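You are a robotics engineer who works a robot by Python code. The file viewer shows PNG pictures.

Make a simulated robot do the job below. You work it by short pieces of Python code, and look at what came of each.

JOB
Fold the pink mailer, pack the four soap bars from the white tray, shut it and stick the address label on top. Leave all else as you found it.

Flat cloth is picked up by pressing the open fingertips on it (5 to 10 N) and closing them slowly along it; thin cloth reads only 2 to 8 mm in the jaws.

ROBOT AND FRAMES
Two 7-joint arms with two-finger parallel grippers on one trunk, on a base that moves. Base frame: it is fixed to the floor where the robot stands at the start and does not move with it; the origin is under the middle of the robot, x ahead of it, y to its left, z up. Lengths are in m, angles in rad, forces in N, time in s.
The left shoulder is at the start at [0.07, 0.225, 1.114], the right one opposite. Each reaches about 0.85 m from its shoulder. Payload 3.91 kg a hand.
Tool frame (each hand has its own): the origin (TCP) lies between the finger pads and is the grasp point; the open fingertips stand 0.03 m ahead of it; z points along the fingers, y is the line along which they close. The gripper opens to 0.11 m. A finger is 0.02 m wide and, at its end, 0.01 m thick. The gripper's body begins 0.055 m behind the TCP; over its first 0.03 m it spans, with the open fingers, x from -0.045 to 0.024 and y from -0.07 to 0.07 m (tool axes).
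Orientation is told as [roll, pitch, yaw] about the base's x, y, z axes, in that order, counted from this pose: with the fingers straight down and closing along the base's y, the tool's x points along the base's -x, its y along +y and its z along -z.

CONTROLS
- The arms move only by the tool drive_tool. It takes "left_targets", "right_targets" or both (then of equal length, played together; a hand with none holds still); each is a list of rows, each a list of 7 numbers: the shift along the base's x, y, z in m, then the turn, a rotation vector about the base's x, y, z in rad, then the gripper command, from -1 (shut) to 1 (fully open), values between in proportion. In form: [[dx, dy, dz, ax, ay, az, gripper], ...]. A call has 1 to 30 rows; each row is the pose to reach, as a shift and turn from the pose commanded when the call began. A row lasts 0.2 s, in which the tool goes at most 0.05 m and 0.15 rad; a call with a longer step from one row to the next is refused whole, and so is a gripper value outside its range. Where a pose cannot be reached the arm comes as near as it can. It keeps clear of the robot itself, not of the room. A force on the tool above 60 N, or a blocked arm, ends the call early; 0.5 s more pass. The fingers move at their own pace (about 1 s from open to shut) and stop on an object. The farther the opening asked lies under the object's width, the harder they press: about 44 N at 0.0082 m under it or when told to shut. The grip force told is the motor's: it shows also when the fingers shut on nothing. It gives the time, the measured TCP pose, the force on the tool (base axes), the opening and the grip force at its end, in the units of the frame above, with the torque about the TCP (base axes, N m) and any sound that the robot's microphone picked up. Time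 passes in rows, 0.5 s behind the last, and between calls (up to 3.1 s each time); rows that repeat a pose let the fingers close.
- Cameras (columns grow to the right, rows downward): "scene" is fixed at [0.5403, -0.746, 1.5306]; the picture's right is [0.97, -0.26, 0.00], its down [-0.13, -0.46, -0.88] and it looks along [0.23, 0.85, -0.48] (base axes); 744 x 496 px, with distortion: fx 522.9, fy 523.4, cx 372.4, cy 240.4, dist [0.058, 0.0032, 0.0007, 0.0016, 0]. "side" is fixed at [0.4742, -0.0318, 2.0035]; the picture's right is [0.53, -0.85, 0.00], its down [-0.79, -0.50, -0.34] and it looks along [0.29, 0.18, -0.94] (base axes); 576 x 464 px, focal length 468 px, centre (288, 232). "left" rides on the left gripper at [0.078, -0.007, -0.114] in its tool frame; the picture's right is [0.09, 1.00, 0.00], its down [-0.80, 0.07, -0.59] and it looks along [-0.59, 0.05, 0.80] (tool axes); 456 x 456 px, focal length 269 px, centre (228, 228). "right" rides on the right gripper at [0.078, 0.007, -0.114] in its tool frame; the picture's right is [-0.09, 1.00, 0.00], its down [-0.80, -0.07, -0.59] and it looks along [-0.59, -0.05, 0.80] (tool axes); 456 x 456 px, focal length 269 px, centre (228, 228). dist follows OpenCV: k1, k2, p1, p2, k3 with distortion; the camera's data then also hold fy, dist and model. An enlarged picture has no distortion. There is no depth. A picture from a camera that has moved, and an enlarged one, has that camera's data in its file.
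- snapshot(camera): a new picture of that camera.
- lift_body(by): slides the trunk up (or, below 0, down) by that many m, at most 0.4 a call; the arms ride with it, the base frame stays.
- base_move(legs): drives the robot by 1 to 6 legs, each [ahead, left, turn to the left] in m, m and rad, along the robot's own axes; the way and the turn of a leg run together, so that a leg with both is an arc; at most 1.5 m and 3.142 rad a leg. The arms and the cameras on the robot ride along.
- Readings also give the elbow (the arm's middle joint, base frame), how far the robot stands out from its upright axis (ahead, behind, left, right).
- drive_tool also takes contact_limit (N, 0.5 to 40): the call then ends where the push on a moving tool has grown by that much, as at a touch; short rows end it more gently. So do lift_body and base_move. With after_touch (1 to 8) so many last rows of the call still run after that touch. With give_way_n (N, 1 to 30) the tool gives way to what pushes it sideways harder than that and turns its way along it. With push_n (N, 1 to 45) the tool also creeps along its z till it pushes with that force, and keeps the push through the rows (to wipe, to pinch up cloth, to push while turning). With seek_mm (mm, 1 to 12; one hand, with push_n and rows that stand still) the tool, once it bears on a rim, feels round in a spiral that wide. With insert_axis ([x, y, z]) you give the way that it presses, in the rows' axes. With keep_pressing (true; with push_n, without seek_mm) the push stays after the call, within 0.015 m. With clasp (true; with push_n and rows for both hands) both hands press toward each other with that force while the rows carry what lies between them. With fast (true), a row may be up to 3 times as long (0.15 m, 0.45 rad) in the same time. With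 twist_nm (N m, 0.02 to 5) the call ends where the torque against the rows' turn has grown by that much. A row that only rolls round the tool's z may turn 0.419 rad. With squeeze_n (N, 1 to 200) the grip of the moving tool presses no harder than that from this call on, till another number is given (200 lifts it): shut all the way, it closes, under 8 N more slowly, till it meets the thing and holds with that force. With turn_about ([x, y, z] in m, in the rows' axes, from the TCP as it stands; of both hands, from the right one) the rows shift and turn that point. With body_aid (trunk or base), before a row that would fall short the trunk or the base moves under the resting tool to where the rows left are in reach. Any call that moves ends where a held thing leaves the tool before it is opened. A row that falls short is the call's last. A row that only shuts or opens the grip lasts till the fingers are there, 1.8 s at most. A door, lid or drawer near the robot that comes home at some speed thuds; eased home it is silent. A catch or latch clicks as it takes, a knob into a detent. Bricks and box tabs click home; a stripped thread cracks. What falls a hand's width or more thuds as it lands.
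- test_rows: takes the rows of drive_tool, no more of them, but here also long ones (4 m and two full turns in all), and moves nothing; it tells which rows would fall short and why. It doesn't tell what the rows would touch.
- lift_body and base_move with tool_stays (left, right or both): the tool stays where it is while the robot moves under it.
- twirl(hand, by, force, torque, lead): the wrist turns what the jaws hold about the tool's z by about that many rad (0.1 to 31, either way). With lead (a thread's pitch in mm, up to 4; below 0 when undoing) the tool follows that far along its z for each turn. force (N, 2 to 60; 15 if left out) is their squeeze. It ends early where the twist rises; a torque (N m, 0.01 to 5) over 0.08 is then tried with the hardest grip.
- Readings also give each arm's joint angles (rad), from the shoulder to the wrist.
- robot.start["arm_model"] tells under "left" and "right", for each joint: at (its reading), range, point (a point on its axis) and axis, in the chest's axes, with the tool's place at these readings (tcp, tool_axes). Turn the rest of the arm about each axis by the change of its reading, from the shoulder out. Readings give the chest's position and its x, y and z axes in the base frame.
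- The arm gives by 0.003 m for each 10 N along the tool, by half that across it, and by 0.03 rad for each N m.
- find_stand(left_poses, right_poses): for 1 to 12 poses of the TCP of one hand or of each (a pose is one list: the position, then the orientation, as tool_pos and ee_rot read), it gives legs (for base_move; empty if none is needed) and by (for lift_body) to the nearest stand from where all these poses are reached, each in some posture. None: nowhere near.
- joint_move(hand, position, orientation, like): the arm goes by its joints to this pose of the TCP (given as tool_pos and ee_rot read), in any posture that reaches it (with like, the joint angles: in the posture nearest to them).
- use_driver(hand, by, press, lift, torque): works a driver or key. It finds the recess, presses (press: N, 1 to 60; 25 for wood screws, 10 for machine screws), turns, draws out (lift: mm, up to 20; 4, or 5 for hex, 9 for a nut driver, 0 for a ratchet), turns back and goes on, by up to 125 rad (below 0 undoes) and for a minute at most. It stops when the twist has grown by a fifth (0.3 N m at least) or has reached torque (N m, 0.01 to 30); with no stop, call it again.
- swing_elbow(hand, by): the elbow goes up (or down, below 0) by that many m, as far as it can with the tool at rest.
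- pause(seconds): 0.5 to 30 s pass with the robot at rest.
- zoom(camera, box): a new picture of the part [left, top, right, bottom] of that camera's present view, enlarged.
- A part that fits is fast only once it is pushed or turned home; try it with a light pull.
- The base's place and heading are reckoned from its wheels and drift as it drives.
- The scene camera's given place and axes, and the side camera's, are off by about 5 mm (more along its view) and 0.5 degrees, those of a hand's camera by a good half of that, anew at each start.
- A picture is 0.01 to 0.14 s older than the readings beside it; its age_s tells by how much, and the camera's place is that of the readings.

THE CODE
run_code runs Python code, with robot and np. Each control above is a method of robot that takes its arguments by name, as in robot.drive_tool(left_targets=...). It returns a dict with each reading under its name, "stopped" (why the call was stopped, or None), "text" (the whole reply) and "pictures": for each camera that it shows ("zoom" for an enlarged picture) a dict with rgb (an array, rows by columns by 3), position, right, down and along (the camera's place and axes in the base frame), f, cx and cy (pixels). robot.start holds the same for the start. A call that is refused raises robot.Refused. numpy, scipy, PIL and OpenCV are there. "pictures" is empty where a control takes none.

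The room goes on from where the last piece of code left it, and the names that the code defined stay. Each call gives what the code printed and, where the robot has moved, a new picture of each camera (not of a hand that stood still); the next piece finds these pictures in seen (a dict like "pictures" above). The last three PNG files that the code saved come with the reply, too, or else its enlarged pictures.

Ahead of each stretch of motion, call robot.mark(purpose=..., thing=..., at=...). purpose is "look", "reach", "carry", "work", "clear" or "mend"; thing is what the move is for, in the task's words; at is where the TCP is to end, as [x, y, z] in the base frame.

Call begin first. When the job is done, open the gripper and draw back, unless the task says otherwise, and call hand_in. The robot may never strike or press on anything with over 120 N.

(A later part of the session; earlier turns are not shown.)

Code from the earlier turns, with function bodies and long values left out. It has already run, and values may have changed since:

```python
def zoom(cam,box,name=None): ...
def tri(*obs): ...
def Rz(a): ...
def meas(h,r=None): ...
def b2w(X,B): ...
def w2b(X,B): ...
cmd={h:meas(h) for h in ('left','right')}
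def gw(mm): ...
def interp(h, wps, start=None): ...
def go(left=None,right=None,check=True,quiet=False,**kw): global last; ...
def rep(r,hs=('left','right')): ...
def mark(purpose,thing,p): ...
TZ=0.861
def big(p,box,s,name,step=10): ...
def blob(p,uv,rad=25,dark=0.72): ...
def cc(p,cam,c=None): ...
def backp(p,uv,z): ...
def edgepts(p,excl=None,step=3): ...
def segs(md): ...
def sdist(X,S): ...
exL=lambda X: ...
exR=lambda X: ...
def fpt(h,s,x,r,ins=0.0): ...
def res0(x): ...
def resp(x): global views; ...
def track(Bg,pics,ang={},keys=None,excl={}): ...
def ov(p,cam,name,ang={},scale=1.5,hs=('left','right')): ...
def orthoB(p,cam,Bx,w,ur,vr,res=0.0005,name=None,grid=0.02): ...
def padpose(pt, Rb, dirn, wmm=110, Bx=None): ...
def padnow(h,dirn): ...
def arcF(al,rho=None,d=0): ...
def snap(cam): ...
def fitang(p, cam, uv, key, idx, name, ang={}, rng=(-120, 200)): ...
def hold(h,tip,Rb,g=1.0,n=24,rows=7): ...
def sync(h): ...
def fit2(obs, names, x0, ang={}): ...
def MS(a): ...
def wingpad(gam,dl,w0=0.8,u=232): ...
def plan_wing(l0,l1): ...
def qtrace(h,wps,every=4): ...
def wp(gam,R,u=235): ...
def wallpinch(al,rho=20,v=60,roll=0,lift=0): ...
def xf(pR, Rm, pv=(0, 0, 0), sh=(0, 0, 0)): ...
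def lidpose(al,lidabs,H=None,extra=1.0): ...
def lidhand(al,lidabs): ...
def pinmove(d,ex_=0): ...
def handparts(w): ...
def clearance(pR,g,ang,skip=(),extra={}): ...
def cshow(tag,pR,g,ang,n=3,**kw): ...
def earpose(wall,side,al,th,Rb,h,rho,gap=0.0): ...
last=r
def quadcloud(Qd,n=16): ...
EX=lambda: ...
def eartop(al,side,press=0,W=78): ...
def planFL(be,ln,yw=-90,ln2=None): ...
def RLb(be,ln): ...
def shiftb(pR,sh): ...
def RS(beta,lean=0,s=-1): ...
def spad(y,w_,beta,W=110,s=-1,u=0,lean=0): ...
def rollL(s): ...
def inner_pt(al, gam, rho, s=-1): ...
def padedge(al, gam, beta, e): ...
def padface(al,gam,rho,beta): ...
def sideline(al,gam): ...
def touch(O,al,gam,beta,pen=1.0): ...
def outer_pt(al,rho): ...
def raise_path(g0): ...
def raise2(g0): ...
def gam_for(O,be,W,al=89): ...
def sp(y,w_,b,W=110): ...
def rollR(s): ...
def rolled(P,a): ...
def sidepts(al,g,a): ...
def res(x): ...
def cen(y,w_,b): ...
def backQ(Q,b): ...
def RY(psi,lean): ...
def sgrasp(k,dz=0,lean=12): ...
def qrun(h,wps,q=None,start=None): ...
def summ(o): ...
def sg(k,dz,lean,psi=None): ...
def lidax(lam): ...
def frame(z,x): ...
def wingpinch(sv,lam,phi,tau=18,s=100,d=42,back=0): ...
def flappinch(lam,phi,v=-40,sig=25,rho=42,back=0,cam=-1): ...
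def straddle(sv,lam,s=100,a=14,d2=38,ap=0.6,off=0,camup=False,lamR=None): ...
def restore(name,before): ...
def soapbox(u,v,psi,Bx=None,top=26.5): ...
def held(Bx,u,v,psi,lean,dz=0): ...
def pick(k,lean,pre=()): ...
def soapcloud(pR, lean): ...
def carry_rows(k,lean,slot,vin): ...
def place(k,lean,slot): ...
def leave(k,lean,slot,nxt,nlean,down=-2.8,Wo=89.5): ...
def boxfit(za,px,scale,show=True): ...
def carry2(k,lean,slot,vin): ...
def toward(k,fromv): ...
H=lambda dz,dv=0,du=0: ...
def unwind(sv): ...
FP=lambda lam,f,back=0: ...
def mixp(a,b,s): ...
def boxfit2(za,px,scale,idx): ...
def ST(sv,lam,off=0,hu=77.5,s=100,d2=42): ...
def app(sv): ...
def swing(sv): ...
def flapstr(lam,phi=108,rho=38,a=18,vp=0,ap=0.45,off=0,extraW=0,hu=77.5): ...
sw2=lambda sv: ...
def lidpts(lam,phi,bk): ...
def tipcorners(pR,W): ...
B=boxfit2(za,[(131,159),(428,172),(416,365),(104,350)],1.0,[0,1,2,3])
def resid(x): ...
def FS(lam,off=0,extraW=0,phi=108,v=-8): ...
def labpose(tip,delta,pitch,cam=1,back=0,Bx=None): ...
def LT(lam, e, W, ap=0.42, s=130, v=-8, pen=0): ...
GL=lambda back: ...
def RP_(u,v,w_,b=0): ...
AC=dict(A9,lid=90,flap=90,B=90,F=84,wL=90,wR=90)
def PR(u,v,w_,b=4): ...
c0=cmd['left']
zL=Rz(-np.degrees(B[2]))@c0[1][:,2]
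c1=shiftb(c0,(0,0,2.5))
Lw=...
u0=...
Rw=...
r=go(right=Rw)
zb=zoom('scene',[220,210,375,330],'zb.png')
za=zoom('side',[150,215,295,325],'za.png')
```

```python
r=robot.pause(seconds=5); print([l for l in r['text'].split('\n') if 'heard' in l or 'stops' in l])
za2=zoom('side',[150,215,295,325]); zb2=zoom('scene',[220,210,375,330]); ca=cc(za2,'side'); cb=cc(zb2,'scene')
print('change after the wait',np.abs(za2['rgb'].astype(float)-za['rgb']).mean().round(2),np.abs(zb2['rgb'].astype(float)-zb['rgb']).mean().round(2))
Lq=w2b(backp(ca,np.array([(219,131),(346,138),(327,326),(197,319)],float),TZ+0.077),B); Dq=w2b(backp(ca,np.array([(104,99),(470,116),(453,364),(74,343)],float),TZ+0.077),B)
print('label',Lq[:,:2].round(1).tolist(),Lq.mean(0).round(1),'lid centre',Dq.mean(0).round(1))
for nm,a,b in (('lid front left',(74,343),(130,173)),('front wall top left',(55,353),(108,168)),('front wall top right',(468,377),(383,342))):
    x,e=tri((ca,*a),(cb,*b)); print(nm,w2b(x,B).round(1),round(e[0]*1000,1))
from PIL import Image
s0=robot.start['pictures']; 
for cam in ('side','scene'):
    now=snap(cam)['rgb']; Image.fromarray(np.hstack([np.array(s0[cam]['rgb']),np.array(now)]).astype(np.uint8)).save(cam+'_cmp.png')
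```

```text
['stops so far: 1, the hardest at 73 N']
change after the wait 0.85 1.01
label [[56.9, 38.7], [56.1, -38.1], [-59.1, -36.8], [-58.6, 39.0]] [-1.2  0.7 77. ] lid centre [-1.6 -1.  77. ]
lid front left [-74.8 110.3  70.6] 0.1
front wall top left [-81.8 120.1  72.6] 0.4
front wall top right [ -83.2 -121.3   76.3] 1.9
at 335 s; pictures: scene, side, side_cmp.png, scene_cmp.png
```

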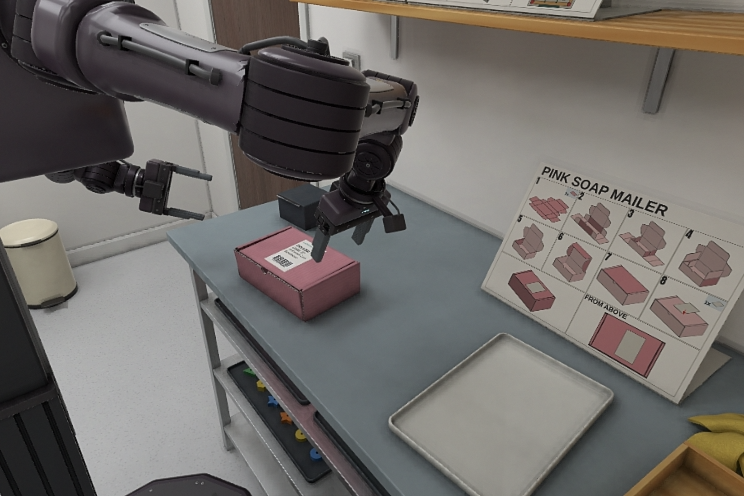

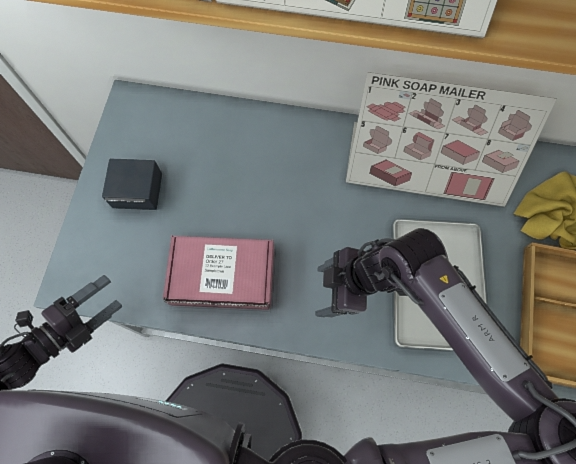

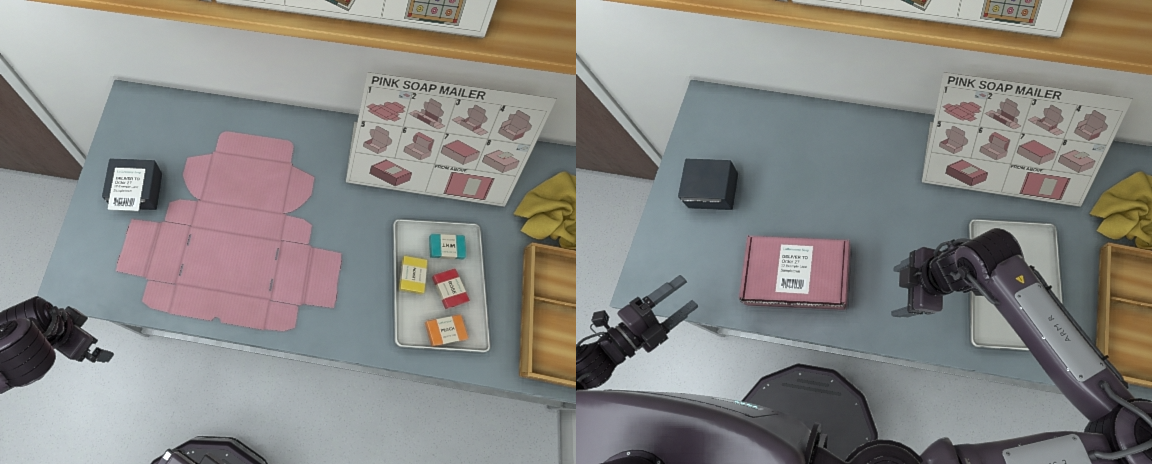

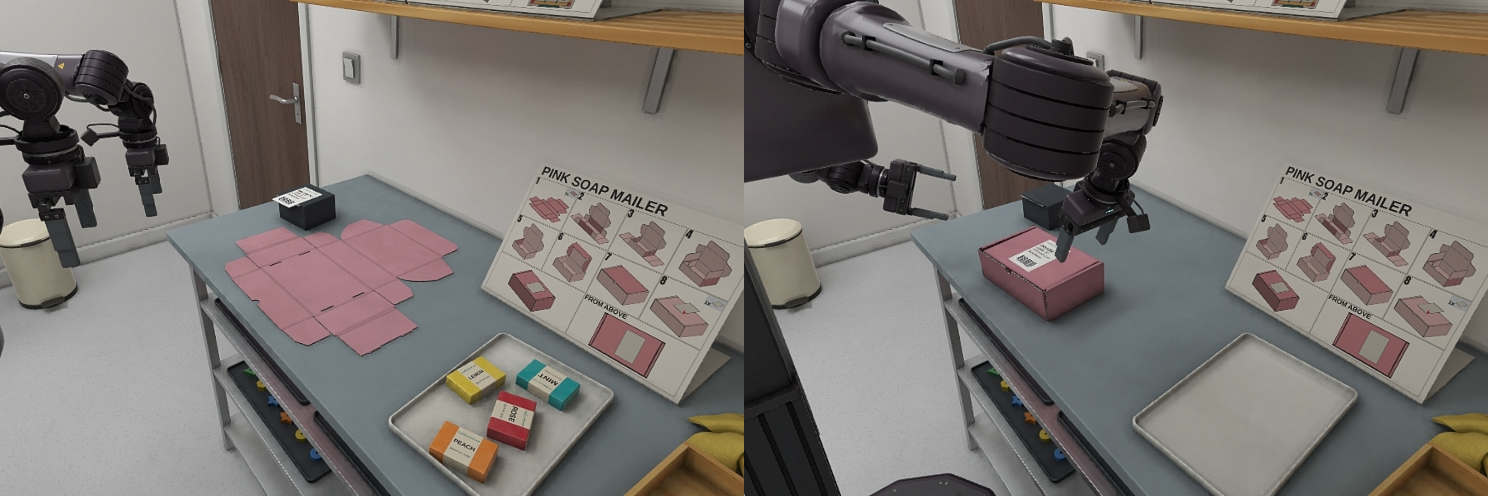

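Request:
hand_in()

```text
Handed in.
```

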